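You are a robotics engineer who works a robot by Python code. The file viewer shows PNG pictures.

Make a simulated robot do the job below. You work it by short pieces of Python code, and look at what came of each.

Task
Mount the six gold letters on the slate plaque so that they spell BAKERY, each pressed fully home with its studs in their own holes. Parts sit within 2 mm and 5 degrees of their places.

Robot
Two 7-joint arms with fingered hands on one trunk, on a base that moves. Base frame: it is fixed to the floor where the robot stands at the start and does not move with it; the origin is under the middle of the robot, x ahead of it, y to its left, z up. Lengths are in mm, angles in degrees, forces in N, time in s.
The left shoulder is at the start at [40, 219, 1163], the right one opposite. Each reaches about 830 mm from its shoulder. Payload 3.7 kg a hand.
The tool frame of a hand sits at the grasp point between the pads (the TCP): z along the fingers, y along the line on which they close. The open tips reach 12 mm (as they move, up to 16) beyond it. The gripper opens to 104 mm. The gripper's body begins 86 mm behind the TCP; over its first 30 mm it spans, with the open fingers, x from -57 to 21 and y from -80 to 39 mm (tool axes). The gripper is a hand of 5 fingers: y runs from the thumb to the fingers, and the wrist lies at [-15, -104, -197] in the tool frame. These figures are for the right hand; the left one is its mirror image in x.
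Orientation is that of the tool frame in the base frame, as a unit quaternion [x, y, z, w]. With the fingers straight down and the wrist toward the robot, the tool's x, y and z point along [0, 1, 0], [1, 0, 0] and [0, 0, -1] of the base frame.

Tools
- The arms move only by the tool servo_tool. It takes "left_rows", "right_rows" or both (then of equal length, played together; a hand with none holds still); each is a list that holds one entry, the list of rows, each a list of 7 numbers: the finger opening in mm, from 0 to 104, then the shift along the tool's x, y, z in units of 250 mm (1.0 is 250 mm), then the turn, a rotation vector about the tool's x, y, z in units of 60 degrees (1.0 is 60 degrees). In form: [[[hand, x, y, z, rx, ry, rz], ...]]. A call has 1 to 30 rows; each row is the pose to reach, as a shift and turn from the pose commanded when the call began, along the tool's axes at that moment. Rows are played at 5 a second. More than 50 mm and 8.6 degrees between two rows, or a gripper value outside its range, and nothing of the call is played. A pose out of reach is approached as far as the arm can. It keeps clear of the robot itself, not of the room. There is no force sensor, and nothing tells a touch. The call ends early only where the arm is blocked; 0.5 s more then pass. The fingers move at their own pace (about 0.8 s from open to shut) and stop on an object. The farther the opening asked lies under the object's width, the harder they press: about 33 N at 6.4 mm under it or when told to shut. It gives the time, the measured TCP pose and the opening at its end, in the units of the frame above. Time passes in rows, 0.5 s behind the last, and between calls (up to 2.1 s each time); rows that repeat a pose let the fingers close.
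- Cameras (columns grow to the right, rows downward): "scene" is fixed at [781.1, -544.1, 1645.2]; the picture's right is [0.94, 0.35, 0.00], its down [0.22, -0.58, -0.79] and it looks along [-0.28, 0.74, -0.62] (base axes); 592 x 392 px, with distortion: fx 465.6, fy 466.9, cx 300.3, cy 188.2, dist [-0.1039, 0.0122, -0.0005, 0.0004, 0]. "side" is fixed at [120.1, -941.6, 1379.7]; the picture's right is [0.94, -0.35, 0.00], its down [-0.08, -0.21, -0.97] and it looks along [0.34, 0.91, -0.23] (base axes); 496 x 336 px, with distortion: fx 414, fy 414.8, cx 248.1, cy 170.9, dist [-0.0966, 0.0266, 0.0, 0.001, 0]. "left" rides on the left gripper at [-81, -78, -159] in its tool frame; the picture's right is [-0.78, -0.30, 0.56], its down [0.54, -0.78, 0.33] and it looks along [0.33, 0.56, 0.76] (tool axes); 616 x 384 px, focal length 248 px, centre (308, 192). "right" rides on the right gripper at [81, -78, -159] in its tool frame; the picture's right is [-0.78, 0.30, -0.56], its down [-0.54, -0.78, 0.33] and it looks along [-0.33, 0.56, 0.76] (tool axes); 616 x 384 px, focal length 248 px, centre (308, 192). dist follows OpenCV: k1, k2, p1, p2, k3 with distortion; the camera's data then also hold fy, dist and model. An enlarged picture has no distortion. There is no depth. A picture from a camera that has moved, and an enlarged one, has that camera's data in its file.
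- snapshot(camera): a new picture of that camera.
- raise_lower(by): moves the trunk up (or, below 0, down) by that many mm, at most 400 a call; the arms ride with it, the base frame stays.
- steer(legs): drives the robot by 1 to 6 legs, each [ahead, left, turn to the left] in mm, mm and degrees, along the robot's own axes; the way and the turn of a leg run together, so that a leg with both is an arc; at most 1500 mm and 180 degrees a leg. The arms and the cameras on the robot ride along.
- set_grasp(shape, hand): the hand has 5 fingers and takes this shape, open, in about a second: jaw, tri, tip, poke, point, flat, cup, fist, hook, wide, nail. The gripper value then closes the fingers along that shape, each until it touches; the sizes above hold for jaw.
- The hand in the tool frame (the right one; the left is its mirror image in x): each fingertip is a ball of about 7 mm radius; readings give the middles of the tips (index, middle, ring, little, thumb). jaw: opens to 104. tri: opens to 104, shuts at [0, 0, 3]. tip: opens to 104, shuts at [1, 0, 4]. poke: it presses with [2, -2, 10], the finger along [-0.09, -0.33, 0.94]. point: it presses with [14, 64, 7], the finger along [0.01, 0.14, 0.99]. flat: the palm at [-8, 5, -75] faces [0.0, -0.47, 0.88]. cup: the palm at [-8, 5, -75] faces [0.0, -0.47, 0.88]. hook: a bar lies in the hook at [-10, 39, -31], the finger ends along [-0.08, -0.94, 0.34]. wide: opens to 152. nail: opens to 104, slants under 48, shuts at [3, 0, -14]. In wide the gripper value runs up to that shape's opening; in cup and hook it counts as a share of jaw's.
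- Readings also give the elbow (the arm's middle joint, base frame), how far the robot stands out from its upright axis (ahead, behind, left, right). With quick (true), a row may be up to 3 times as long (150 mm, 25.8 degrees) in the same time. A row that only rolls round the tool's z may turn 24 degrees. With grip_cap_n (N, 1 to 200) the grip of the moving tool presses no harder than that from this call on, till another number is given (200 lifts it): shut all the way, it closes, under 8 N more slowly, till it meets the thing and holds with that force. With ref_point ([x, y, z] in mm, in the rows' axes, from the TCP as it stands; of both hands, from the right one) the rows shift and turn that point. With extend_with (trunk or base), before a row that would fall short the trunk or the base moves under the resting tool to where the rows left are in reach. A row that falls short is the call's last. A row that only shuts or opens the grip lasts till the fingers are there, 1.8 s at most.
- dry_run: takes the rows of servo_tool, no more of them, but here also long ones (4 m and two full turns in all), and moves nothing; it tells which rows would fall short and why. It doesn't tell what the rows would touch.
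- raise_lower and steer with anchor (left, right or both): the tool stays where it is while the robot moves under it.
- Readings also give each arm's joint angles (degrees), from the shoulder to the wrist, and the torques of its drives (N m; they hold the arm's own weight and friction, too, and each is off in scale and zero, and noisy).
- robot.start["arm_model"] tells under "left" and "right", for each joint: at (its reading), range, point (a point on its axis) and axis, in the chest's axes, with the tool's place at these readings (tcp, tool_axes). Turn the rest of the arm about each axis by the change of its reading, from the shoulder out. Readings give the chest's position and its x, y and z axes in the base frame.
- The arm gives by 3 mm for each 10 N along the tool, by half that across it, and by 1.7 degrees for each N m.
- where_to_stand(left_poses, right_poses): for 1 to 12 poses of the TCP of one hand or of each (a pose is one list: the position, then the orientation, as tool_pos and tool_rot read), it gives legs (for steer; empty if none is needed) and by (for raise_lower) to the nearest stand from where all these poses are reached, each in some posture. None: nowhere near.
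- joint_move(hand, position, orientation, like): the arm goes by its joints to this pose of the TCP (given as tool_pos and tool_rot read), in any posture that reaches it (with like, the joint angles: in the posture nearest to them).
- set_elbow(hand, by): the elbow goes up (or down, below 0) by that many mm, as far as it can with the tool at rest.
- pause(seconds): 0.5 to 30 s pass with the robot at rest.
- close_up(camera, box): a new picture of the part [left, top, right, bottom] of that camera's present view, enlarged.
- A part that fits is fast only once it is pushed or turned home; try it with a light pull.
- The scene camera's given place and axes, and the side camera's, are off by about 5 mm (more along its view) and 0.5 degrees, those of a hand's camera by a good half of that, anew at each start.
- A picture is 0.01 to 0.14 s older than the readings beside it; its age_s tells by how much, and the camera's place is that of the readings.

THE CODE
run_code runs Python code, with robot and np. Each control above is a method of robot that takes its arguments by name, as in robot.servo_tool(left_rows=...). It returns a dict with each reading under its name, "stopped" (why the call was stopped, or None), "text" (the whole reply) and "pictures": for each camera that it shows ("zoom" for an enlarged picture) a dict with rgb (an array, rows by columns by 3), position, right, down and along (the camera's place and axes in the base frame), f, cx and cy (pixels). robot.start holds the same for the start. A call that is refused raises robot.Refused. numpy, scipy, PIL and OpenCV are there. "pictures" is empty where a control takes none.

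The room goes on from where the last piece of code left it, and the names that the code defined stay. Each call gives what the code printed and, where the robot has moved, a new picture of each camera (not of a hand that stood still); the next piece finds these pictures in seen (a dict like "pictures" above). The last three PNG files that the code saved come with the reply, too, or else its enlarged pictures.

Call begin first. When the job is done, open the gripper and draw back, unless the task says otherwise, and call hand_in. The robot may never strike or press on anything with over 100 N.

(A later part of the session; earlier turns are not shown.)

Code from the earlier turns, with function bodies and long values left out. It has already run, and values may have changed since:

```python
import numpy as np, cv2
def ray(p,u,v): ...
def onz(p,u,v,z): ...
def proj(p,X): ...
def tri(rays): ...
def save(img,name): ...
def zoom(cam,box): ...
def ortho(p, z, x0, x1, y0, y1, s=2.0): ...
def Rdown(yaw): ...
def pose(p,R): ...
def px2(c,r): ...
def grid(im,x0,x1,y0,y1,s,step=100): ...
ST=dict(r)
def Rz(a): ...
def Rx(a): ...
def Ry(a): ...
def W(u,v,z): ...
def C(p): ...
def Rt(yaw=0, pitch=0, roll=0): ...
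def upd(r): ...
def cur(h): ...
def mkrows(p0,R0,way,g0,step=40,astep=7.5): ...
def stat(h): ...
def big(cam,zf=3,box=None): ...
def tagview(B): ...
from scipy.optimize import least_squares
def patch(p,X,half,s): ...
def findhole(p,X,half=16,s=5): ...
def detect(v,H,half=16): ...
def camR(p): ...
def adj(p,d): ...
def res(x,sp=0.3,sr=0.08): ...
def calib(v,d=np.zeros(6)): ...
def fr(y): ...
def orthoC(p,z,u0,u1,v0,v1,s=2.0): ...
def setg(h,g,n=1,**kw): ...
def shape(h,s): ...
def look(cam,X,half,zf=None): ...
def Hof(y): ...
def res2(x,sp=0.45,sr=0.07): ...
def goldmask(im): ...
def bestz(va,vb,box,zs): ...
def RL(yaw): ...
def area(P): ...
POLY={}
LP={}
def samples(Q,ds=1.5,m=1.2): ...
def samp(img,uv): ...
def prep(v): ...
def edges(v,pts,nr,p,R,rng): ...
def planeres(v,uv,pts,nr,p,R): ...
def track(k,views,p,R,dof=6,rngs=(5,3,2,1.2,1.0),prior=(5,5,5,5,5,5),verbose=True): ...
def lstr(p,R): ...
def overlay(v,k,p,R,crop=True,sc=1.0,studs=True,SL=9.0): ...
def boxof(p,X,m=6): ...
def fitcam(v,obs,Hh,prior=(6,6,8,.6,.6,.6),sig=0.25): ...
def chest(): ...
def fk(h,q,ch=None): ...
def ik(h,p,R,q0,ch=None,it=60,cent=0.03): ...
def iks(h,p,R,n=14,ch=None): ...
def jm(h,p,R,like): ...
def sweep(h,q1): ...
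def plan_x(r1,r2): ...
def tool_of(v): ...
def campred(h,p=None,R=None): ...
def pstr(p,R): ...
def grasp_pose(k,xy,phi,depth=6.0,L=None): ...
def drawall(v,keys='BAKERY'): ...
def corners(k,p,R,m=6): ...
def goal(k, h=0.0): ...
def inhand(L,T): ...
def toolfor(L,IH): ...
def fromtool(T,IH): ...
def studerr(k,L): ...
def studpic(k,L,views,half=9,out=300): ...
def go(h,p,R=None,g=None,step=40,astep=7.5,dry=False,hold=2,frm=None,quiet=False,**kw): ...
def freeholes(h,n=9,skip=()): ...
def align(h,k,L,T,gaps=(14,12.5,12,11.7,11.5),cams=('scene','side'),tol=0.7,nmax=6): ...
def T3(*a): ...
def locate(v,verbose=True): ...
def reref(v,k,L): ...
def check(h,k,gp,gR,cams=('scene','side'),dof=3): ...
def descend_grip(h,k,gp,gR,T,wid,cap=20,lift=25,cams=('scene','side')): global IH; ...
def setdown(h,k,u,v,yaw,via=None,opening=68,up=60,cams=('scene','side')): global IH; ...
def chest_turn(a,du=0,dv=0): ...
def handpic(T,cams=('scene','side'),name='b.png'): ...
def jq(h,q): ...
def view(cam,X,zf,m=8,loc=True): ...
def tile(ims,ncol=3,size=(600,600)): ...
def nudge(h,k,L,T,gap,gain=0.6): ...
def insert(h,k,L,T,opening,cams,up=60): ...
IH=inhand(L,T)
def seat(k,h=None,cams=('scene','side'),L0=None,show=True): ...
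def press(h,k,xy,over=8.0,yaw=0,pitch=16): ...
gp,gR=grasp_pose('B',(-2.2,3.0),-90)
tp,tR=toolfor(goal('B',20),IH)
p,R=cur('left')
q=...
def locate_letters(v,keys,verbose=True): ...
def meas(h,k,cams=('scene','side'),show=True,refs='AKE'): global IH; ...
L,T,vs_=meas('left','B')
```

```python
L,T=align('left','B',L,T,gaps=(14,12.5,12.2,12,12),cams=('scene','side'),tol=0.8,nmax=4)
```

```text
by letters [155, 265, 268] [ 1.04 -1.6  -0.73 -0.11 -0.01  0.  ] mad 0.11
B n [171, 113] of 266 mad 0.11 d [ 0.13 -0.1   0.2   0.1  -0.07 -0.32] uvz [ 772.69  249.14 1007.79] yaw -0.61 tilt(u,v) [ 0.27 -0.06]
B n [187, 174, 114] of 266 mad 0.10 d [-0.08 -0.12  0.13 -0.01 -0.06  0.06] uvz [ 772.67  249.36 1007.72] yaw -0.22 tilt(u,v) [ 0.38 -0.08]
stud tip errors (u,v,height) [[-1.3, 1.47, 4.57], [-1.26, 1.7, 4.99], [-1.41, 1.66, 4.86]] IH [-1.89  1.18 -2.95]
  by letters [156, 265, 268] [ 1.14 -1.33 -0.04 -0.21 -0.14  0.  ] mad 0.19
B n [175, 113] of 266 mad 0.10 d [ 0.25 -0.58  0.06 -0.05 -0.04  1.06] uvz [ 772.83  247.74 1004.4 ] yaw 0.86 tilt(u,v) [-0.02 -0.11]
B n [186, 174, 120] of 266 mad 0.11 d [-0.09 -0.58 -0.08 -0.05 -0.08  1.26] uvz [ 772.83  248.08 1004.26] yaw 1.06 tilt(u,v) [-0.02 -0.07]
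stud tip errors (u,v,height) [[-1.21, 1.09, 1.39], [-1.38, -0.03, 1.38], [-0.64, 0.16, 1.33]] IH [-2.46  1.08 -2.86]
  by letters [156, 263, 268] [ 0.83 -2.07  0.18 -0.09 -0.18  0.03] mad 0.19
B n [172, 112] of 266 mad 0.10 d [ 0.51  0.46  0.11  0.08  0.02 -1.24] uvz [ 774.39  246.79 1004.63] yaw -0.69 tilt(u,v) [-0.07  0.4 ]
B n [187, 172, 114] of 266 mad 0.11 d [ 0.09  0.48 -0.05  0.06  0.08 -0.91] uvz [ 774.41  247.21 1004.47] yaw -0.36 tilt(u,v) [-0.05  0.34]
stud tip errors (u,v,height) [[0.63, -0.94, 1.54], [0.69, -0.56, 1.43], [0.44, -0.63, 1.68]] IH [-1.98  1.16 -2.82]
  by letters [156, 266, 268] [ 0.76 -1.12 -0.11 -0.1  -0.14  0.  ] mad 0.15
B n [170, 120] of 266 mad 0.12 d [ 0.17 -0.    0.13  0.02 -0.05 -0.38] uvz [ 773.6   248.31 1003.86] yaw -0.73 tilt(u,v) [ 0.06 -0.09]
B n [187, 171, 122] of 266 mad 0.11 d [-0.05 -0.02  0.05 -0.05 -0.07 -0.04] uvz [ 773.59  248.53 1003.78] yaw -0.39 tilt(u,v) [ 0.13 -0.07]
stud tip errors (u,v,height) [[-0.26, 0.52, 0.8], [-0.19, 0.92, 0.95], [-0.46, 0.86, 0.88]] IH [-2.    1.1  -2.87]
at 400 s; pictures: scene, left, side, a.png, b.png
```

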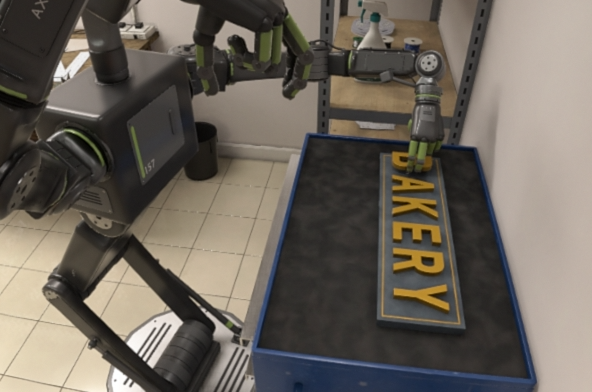

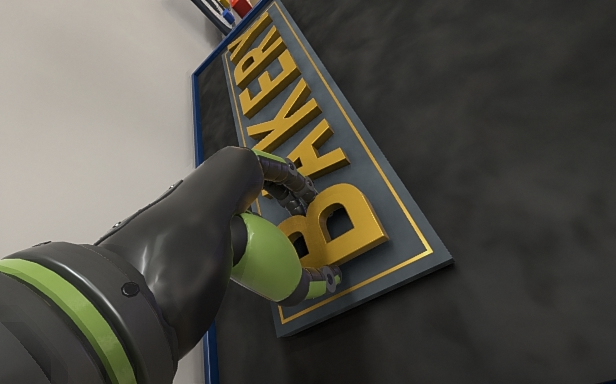

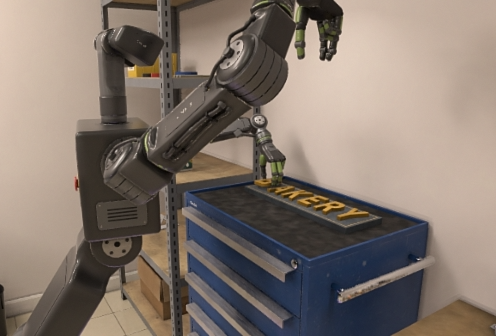

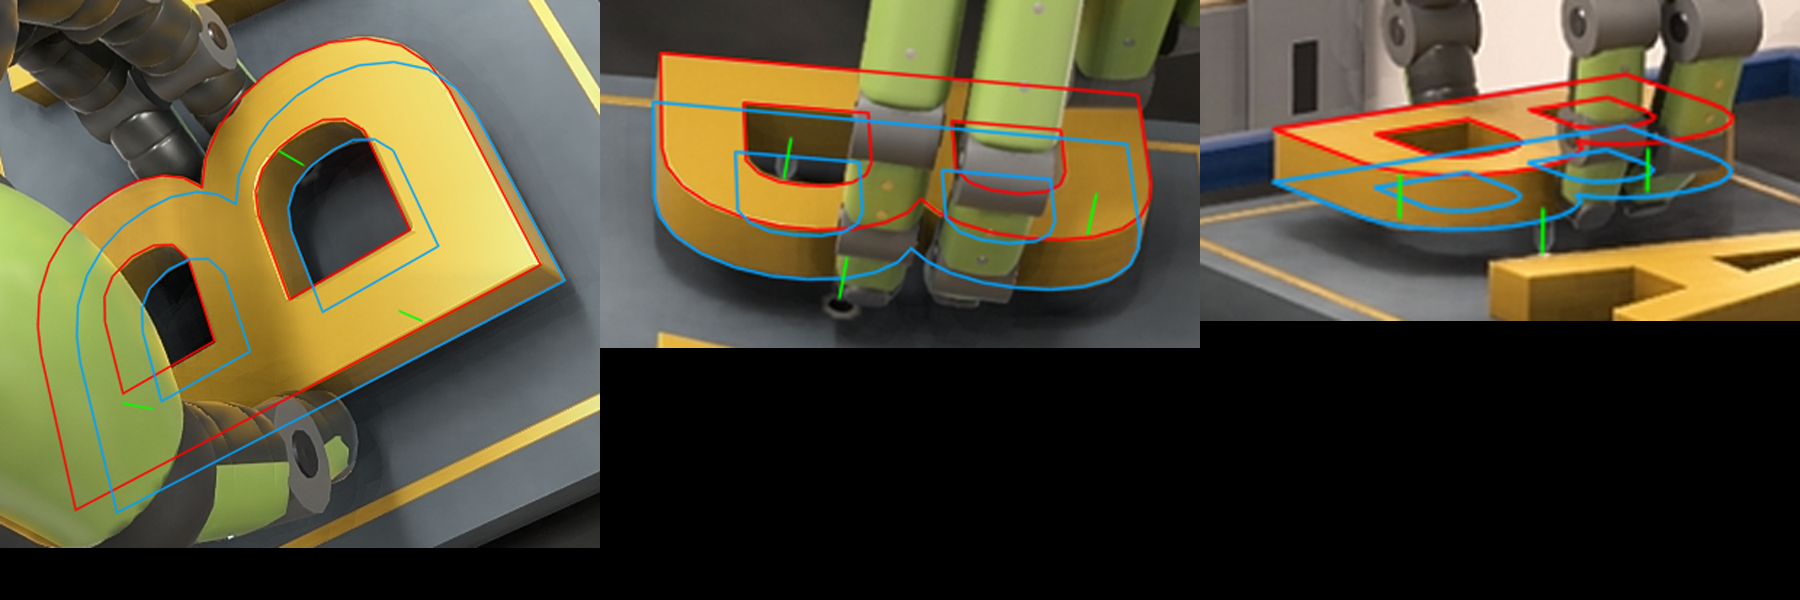

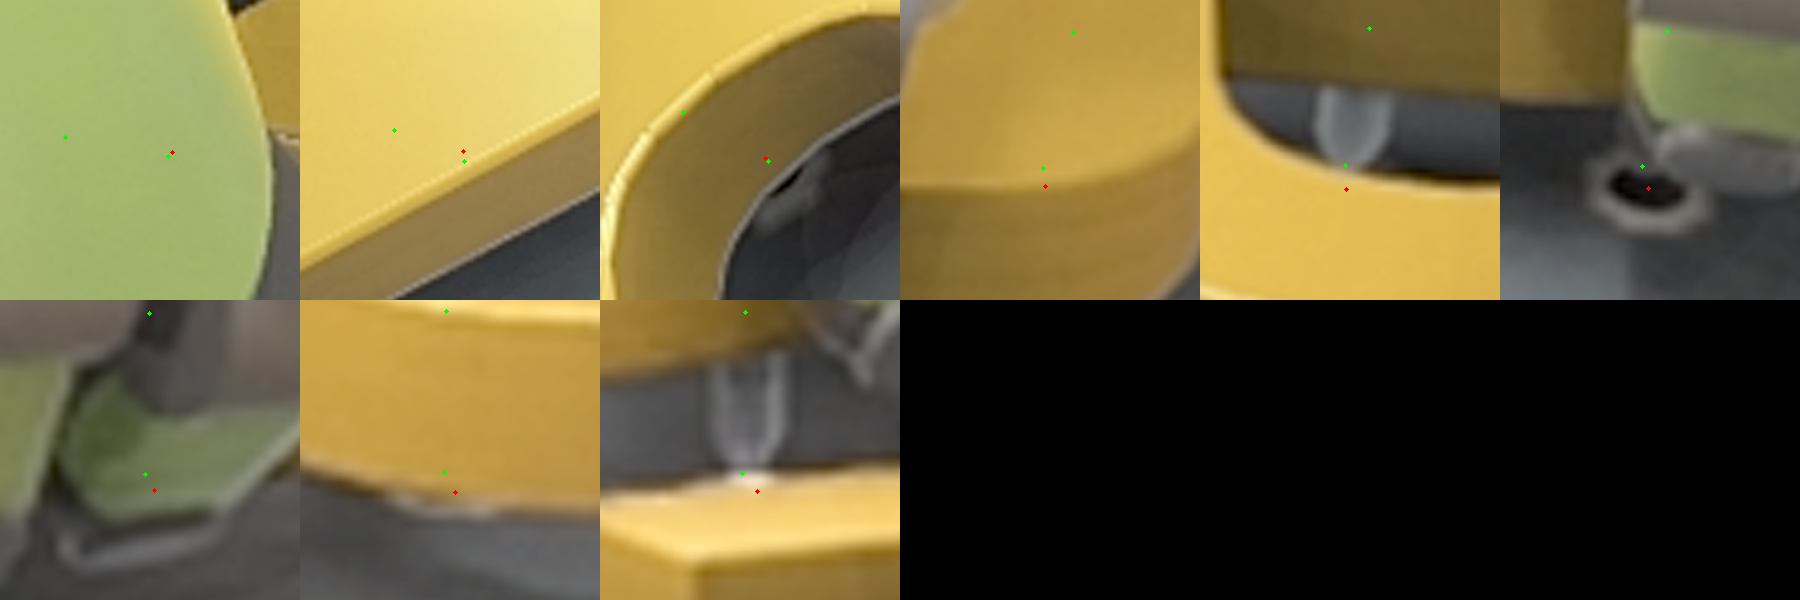

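```python
L,T,ok=insert('left','B',L,T,63,('scene','side'))
```

```text
by letters [151, 268, 268] [ 2.18 -1.75 -0.15 -0.11 -0.18 -0.01] mad 0.11
B n [173, 157] of 266 mad 0.11 d [-0.24 -0.01  0.14  0.08  0.11 -0.45] uvz [773.2  247.78 997.91] yaw -0.84 tilt(u,v) [-0.   -0.14]
B n [185, 170, 153] of 266 mad 0.11 d [-0.13 -0.07  0.21 -0.02  0.1  -0.03] uvz [773.14 247.66 997.98] yaw -0.43 tilt(u,v) [ 0.1  -0.13]
stud tip errors (u,v,height) [[-0.68, -0.35, -4.97], [-0.61, 0.1, -4.84], [-0.91, 0.02, -4.95]] IH [-2.07  0.98 -3.08]
left uvz [ 778.6  249.2 1053. ] yaw -90.0 zax [-0.015 -0.012 -1.   ] w 64.6 q [86.3, 42.0, -65.6, 47.7, 109.6, -93.4, -70.1] elb [ 510.  405. 1184.]
left no holes
B n [266, 263] of 266 mad 0.11 d [-0.27  0.07 -1.06  0.19  0.44 -0.23] uvz [773.92 248.04 992.84] yaw -0.24 tilt(u,v) [-0.19 -0.44]
stud (du,dv,gap) [[0.18, 0.28, 0.15], [0.22, 0.53, 0.03], [0.06, 0.49, -0.25]]
at 405 s; pictures: scene, left, side, b.png, a.png
```

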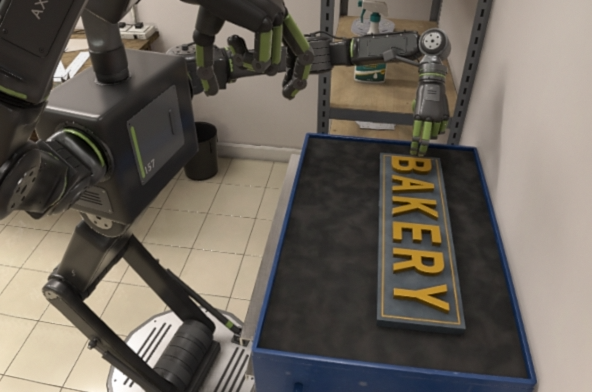

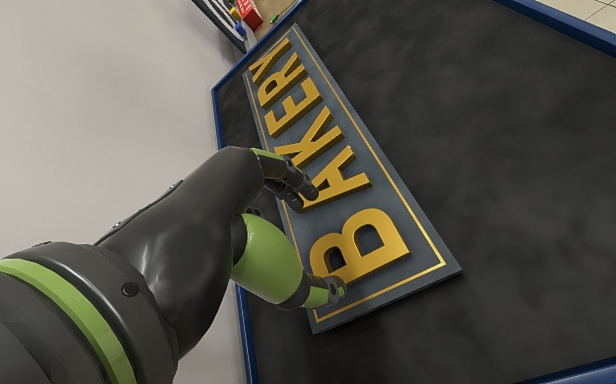

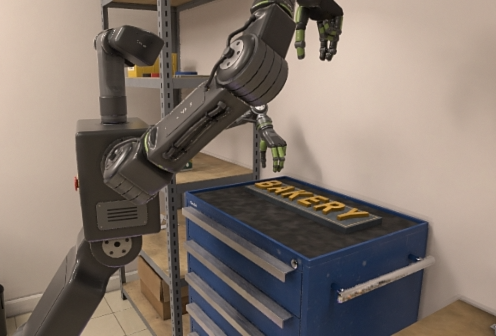

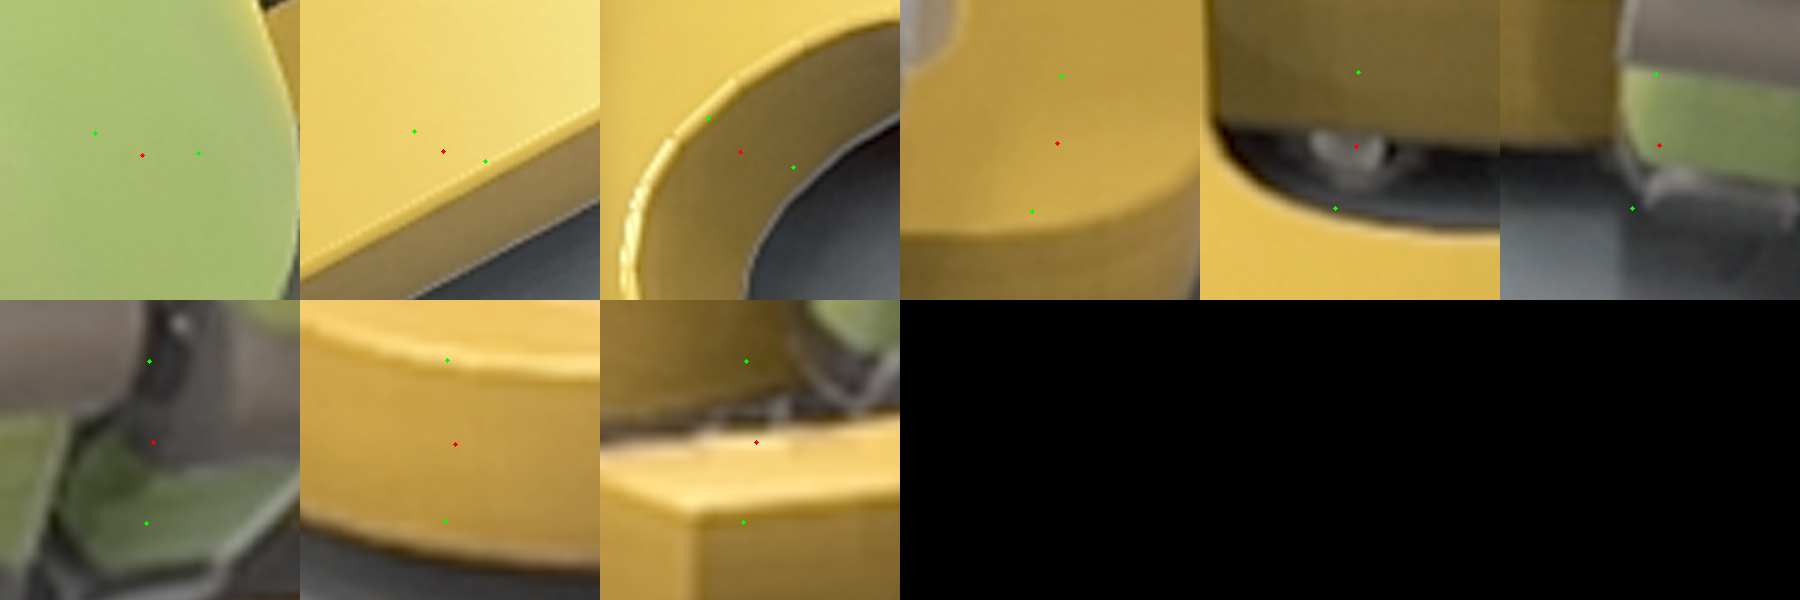

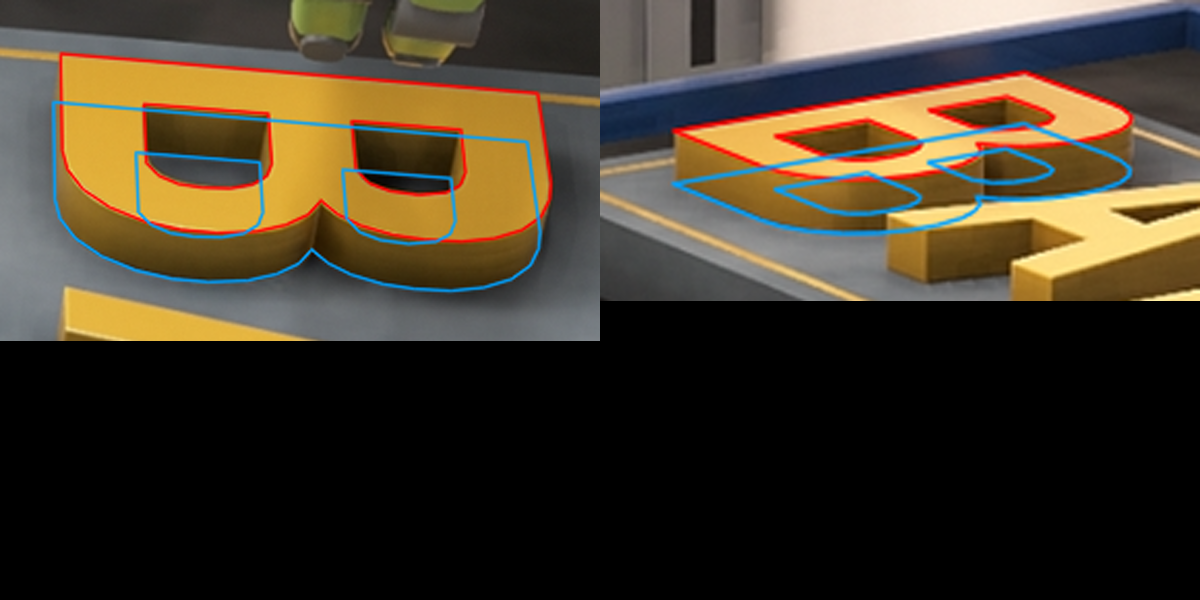

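```python
go('left',W(775,235,1075),Rt(-20,8),astep=6)
shape('left','poke')
ims=[press('left','B',(-5,3),over=11,yaw=-15),press('left','A',(-1,-14),over=11,yaw=-15),press('left','K',(-7,3),over=11,yaw=-15)]
p,R=cur('left'); go('left',p+[0,0,45],R)
for k in 'BAKERY': seat(k,None,('scene','side'),show=False)
save(tile(ims,3,(600,400)),'a.png')
```

```text
left uvz [ 773.8  236.  1078.4] yaw -20.0 zax [ 0.139 -0.053 -0.989] w 64.6 q [82.5, 61.3, -68.0, 98.9, 67.3, -65.2, 29.6] elb [ 448.  489. 1175.]
press B tcp rel. to touch [ 1.2  0.6 -1.7] force ~11 N tip [-1.8, 1.6, 2.7]
press A tcp rel. to touch [ 0.5 -2.1 -1.6] force ~18 N tip [-1.5, -1.3, 2.7]
press K tcp rel. to touch [-0.2  0.9 -1.2] force ~15 N tip [-0.9, 1.3, 2.5]
left uvz [ 777.2  100.8 1075.6] yaw -14.7 zax [ 0.269 -0.068 -0.961] w 0.1 q [79.9, 43.2, -68.9, 102.9, 43.0, -72.8, 54.6] elb [ 508.  411. 1162.]
B n [147, 258] of 266 mad 0.10 d [ 0.63 -0.26  0.38 -0.04 -0.1  -0.07] uvz [773.66 247.41 993.21] yaw -0.30 tilt(u,v) [-0.15 -0.34]
stud (du,dv,gap) [[-0.09, -0.44, 0.47], [-0.03, -0.13, 0.38], [-0.24, -0.18, 0.16]]
A n [248, 239] of 250 mad 0.10 d [ 0.37 -0.23  0.29 -0.    0.01 -0.04] uvz [773.49 167.24 993.37] yaw -0.46 tilt(u,v) [-0.11  0.11]
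stud (du,dv,gap) [[-0.32, -0.89, 0.55], [-0.16, -0.33, 0.37], [-0.44, -0.48, 0.48]]
K n [281, 271] of 281 mad 0.10 d [-0.07  0.03 -0.03  0.13 -0.06 -0.22] uvz [773.89  87.4  992.96] yaw -0.30 tilt(u,v) [-0.24 -0.41]
stud (du,dv,gap) [[0.05, -0.43, 0.11], [0.23, -0.21, 0.2], [0.05, -0.0, -0.22]]
E n [268, 267] of 268 mad 0.10 d [-0.07 -0.12 -0.05  0.08  0.05 -0.06] uvz [773.83   7.75 993.  ] yaw -0.21 tilt(u,v) [-0.16 -0.07]
stud (du,dv,gap) [[0.11, -0.12, 0.22], [0.11, 0.13, 0.03], [-0.02, 0.01, 0.08]]
R n [272, 271] of 272 mad 0.10 d [ 0.2  -0.27  0.11  0.11  0.11 -0.16] uvz [773.57 -72.64 993.28] yaw -0.30 tilt(u,v) [-0.27 -0.04]
stud (du,dv,gap) [[-0.08, -0.55, 0.53], [-0.08, -0.18, 0.21], [-0.29, -0.45, 0.41]]
Y n [206, 203] of 206 mad 0.09 d [ 0.06 -0.13  0.01 -0.01  0.11  0.  ] uvz [ 773.79 -152.13  993.12] yaw -0.12 tilt(u,v) [-0.08 -0.17]
stud (du,dv,gap) [[0.01, 0.08, 0.33], [-0.08, 0.08, 0.22], [-0.04, 0.26, 0.17]]
at 433 s; pictures: scene, left, side, a.png
```

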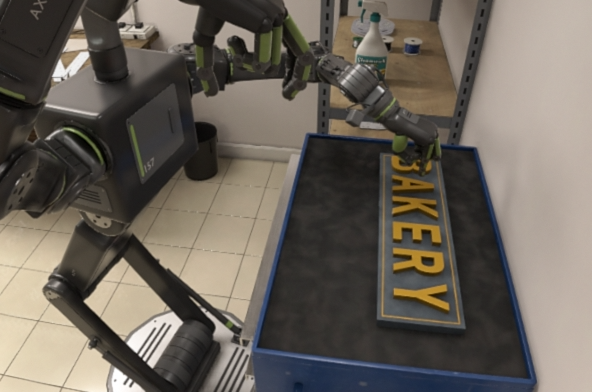

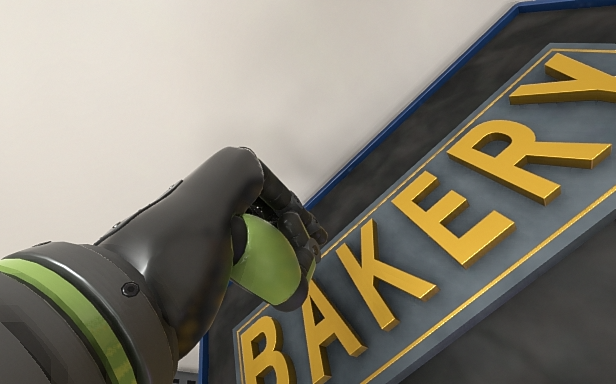

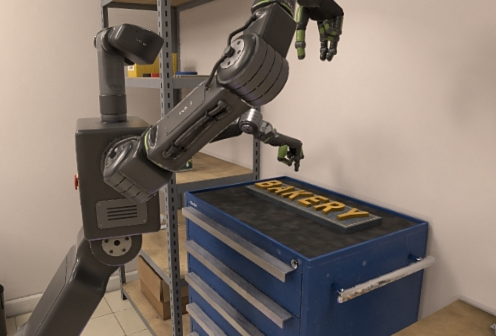

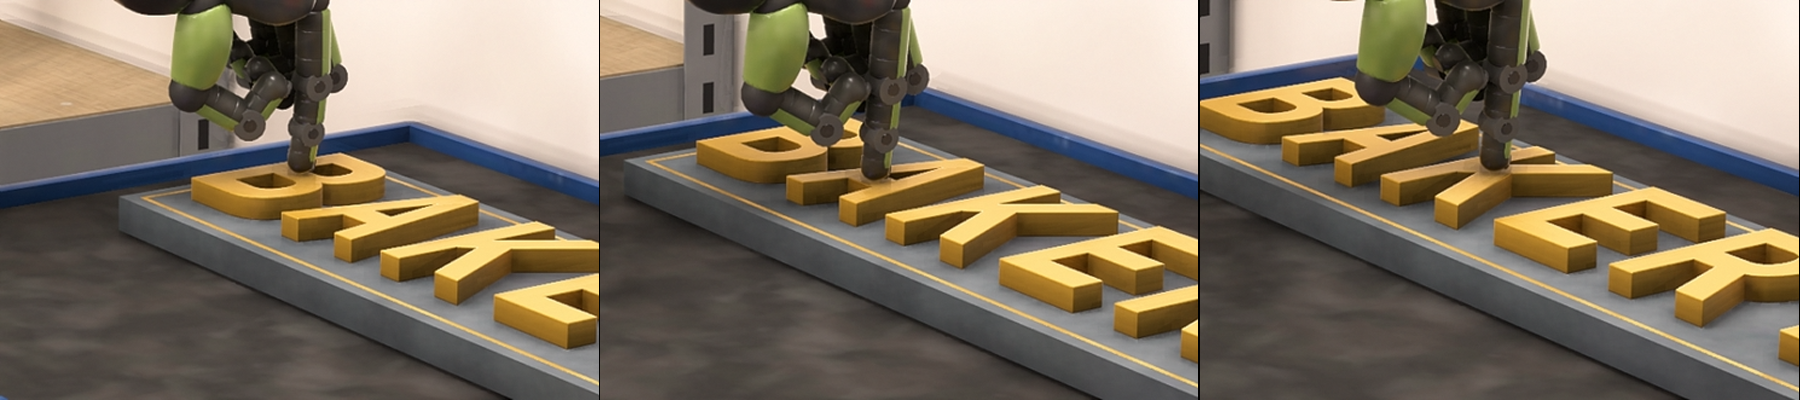

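```python
shape('left','tip'); setg('left',57,3)
gp,gR=grasp_pose('E',(-2.2,0.5),-90,depth=3.2); print(pstr(gp,gR))
go('left',[(gp+[0,0,60],gR,57),(gp,gR,57)],dry=True)
go('left',gp+[0,0,65],gR,step=22,astep=6); go('left',gp+[0,0,22],gR,step=10)
L,T,vs_=check('left','E',gp,gR,('scene','side'))
```

```text
uvz [774.34   9.95 993.3 ] yaw -90.21 ztilt [0. 0.]
every row is in reach
left uvz [ 775.6    8.9 1057.7] yaw -90.2 zax [ 0.002 -0.    -1.   ] w 56.0 q [86.2, 16.5, -63.2, 46.4, 98.0, -82.1, -51.3] elb [ 549.  269. 1184.]
left uvz [ 773.1   11.  1015.4] yaw -90.2 zax [ 0.002 -0.    -1.   ] w 56.0 q [82.5, 18.3, -65.7, 49.3, 98.8, -77.9, -52.2] elb [ 544.  282. 1164.]
left no holes
E n [225, 246] of 268 mad 0.10 d [-0.06 -0.04  0.03] uvz [773.79   7.8  993.  ] yaw -0.18 tilt(u,v) [-0.16 -0.07]
  reref [-1.55  0.12  0.4 ]
tool(cam) uvz [ 770.08   10.03 1017.94] yaw -90.29 ztilt [ 0.1  -0.05]
want      uvz [774.34   9.95 993.3 ] yaw -90.21 ztilt [0. 0.]
at 441 s; pictures: scene, left, side, a.png
```

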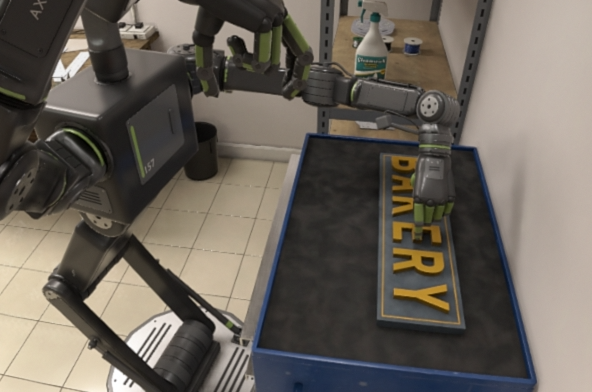

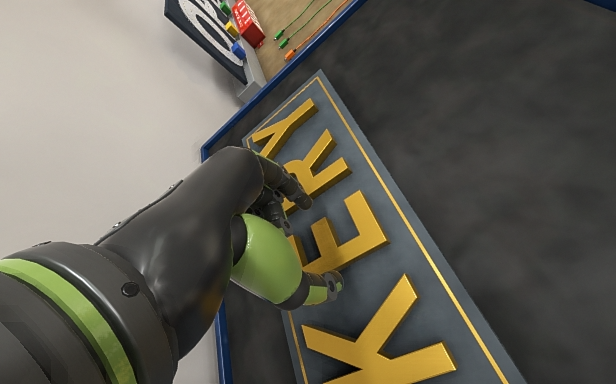

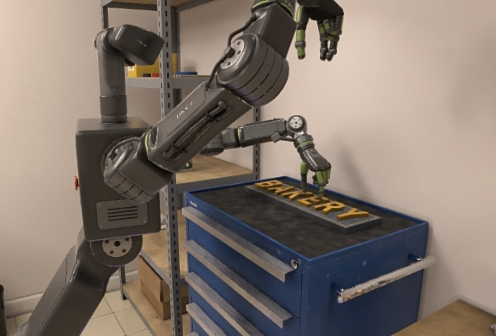

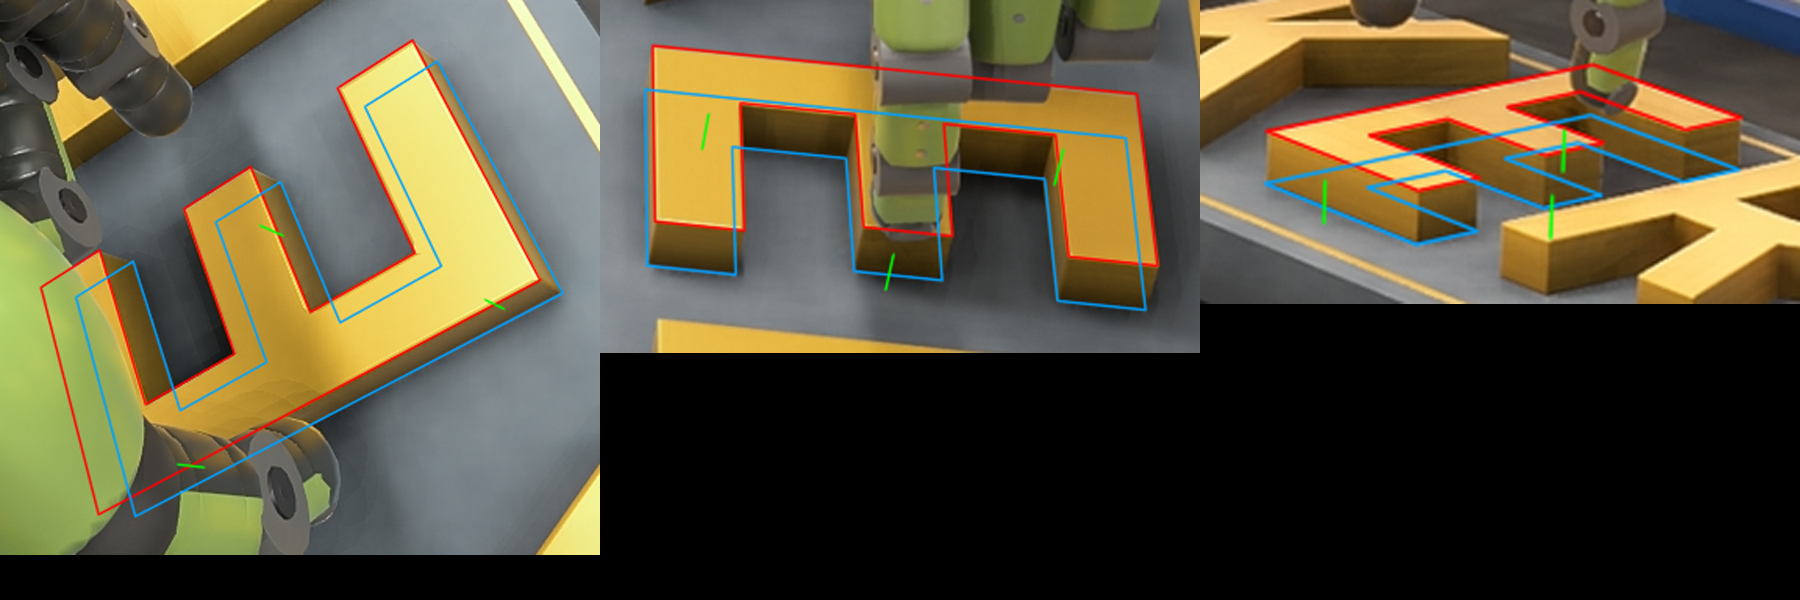

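```python
go('left',[(gp+[0,0,16],gR,None),(gp+[0,0,0.7],gR,None)],frm=T,step=5,quiet=True)
L,T,vs_=check('left','E',gp,gR,('scene','side'))
assert np.linalg.norm(T[0]-gp)<3.5
r=setg('left',30,5,grip_cap_n=4); print(r['left_width'],r['left_fingertips'][0],r['left_fingertips'][4])
t0=np.array(ST['left_joint torques']); p0=cur('left')[0]
for i in range(2):
    p,R=cur('left'); go('left',p+[0,0,2.5],R,step=1,quiet=True)
    print('dz',(cur('left')[0]-p0).round(1),'w',ST['left_width'],(np.array(ST['left_joint torques'])-t0).round(1))
    seat('E',None,('scene','side'),L0=goal('E',0))
```

```text
left no holes
E n [177, 235] of 268 mad 0.10 d [-0.08 -0.04  0.07] uvz [773.79   7.82 993.  ] yaw -0.14 tilt(u,v) [-0.16 -0.07]
  reref [-0.63  0.59  1.65]
tool(cam) uvz [775.14   8.29 993.28] yaw -90.33 ztilt [ 0.   -0.07]
want      uvz [774.34   9.95 993.3 ] yaw -90.21 ztilt [0. 0.]
41.8 [0.2, 27.1, 3.6] [0.7, -28.9, 3.0]
dz [0.5 2.  1.7] w 41.8 [3.8 0.1 1.3 0.4 0.2 0.4 0. ]
E n [187, 225] of 268 mad 0.11 d [ 0.05 -0.02  0.14  0.33  0.07 -0.44] uvz [773.84   7.71 993.04] yaw -0.44 tilt(u,v) [-0.33 -0.06]
stud (du,dv,gap) [[0.26, -0.3, 0.36], [0.26, 0.24, -0.04], [-0.01, -0.03, 0.12]]
dz [0.1 2.  2.2] w 41.5 [ 4.4 -0.4  1.4  0.4  0.2  0.2  0. ]
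E n [198, 219] of 268 mad 0.11 d [ 0.03 -0.03  0.11  0.29  0.13 -0.33] uvz [773.83   7.74 993.01] yaw -0.34 tilt(u,v) [-0.29 -0.13]
stud (du,dv,gap) [[0.2, -0.19, 0.34], [0.2, 0.22, -0.02], [-0.0, 0.02, 0.08]]
at 447 s; pictures: scene, left, side, a.png
```

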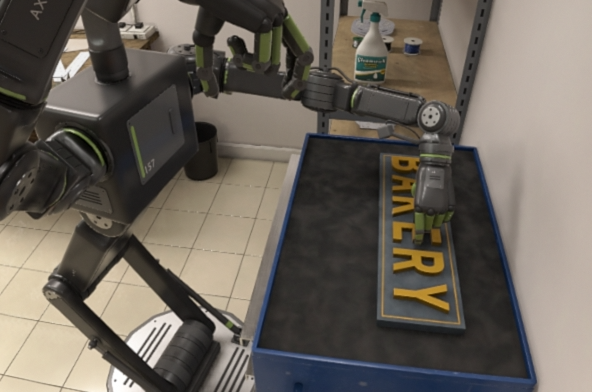

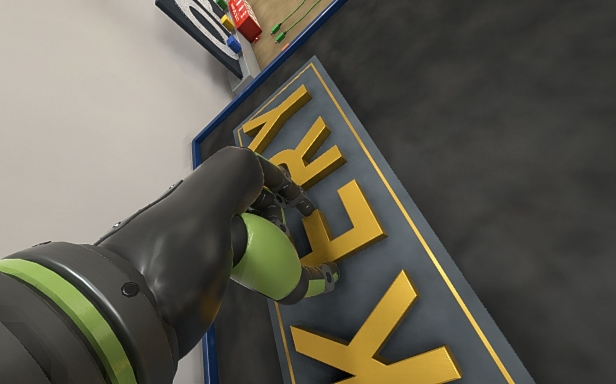

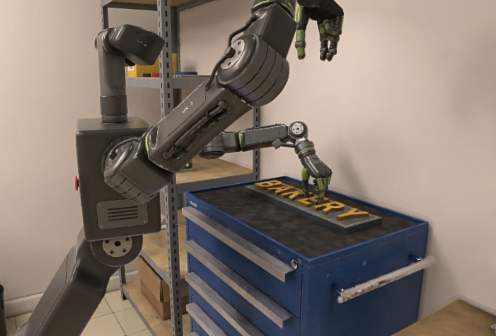

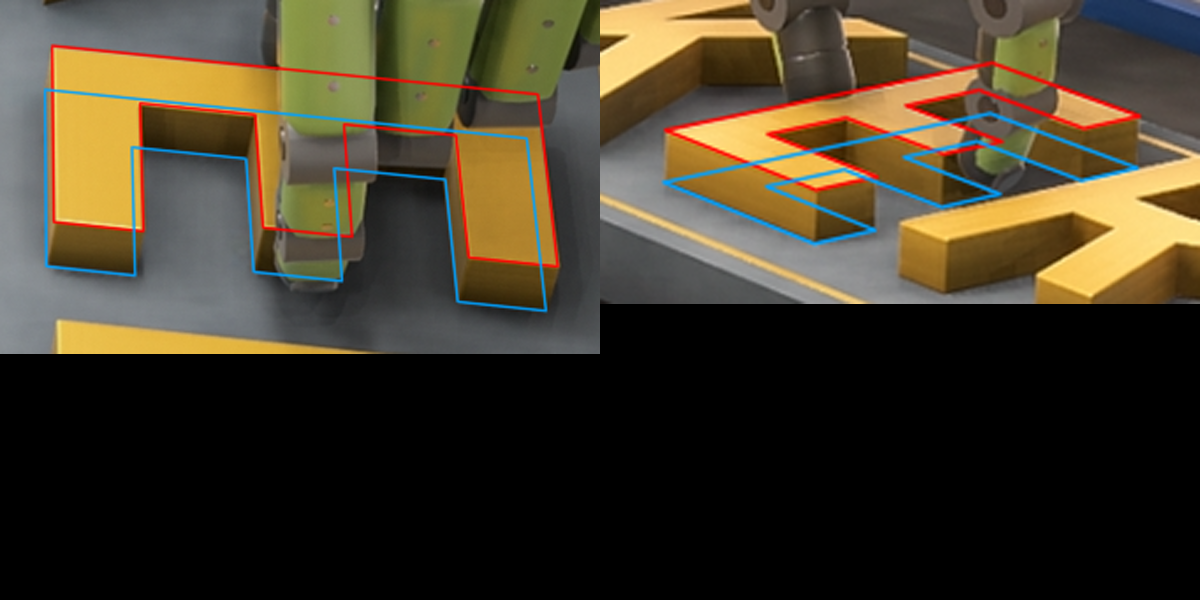

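```python
p,R=cur('left'); go('left',p+[0,0,-3],R,step=1.5,quiet=True)
setg('left',57,3,grip_cap_n=20); p,R=cur('left'); go('left',p+[0,0,65],R,step=10,quiet=True)
go('left',W(765,40,1075),Rt(-20,10),astep=6,quiet=True)
shape('left','poke'); im=press('left','E',(-8,0.5),over=11,yaw=-20)
p,R=cur('left'); go('left',[(p+[0,0,60],R,None),(W(640,230,1190),Rt(-15,0),None)],step=25,astep=6)
shape('left','jaw'); setg('left',104,2); shape('right','jaw'); setg('right',104,2)
vl=calib(tagview(big('left',3,[290,0,616,300]))); vl=locate_letters(vl,'BAKERY')
vs=view('scene',np.vstack([corners(k,*LP[k],25) for k in 'BY']),5); vd=view('side',np.vstack([corners(k,*LP[k],25) for k in 'BY']),6)
for k in 'BAKERY':
    L=track(k,[vl,vs,vd],*LP[k],dof=6,rngs=(2,1.2,1),verbose=False); e=studerr(k,L); e[:,2]+=10
    print(k,lstr(*L),'max off %.2f'%np.hypot(e[:,0],e[:,1]).max(),'gap',e[:,2].round(2))
save(orthoC(vl,993,680,870,-230,320,3),'a.png'); save(vd['rgb'],'b.png'); save(vs['rgb'],'c.png')
```

```text
press E tcp rel. to touch [ 1.8 -0.2 -2.5] force ~16 N tip [-2.3, -1.2, 2.7]
left uvz [ 638.6  234.  1190.6] yaw -15.0 zax [-0.003  0.001 -1.   ] w 0.1 q [100.4, 63.0, -61.8, 113.8, 82.6, -96.9, 44.2] elb [ 436.  495. 1229.]
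  by letters [266, 250, 281, 268, 271, 173] [ 1.88  2.27  0.58  0.31 -0.03 -0.02] mad 0.10
B uvz [773.63 247.41 993.24] yaw -0.15 tilt(u,v) [-0.16 -0.39] max off 0.34 gap [0.53 0.43 0.18]
A uvz [773.64 167.43 993.26] yaw -0.25 tilt(u,v) [-0.06  0.04] max off 0.56 gap [0.4  0.32 0.36]
K uvz [773.8  87.3 993.1] yaw -0.16 tilt(u,v) [-0.17 -0.35] max off 0.45 gap [ 0.23  0.32 -0.01]
E uvz [773.75   7.66 993.16] yaw -0.14 tilt(u,v) [-0.13 -0.1 ] max off 0.15 gap [0.38 0.22 0.23]
R uvz [773.61 -72.52 993.17] yaw -0.20 tilt(u,v) [-0.25 -0.04] max off 0.38 gap [0.42 0.11 0.3 ]
Y uvz [ 773.72 -152.22  993.18] yaw -0.19 tilt(u,v) [-0.07 -0.07] max off 0.21 gap [0.35 0.31 0.23]
at 472 s; pictures: scene, right, left, side, a.png, b.png, c.png
```

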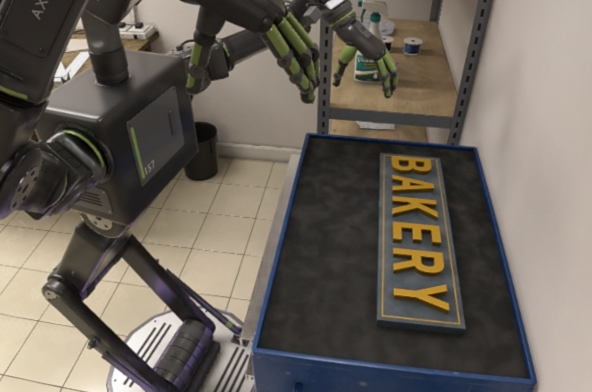

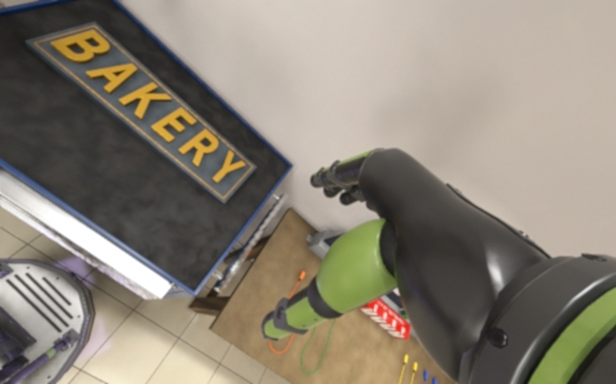

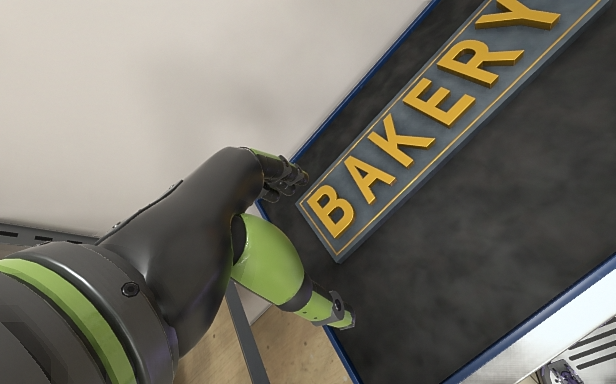

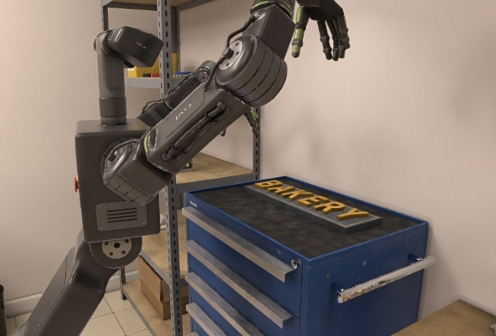

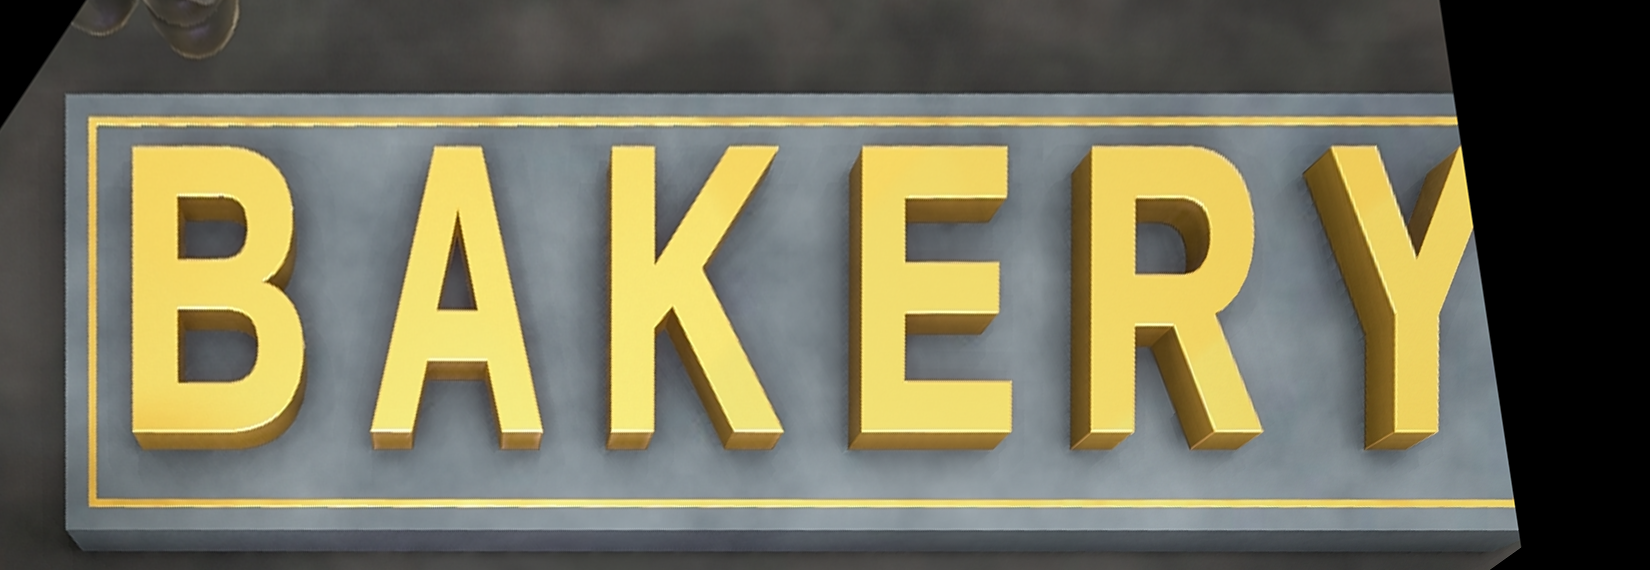

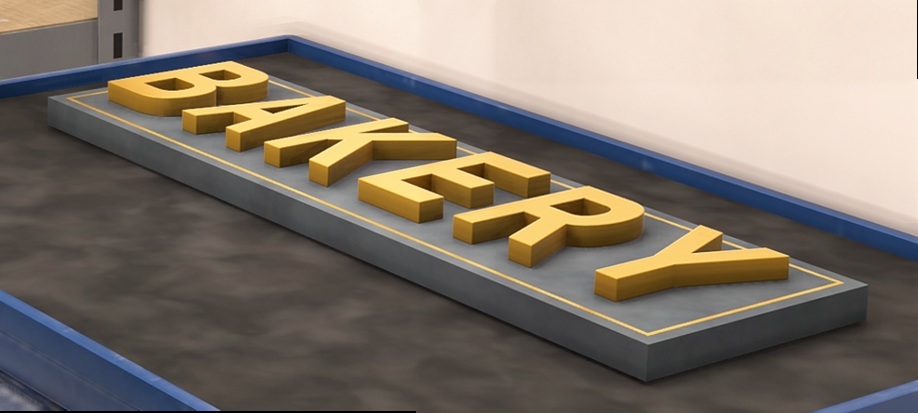

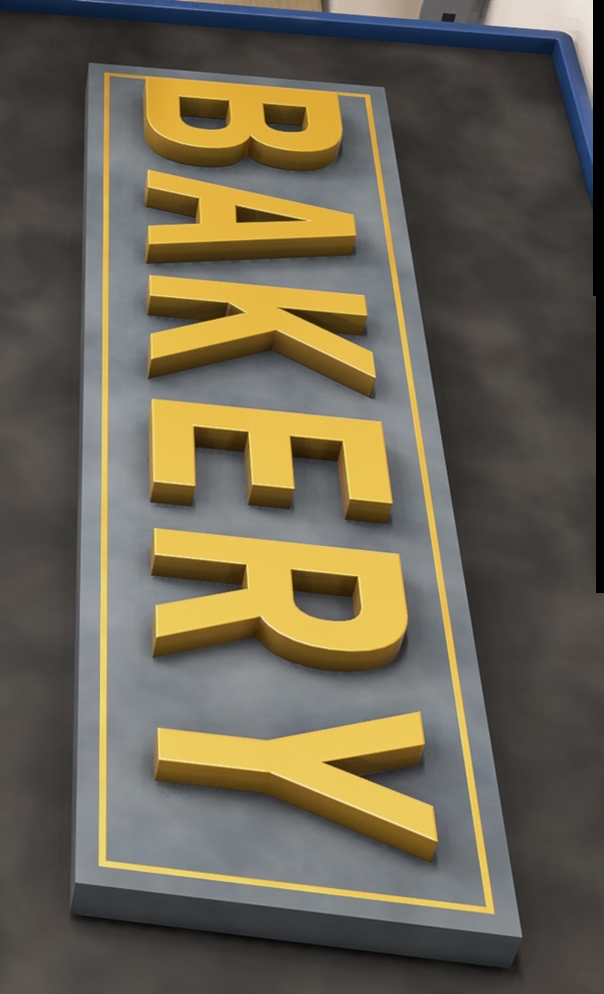

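Request:
hand_in()

```text
Handed in.
```

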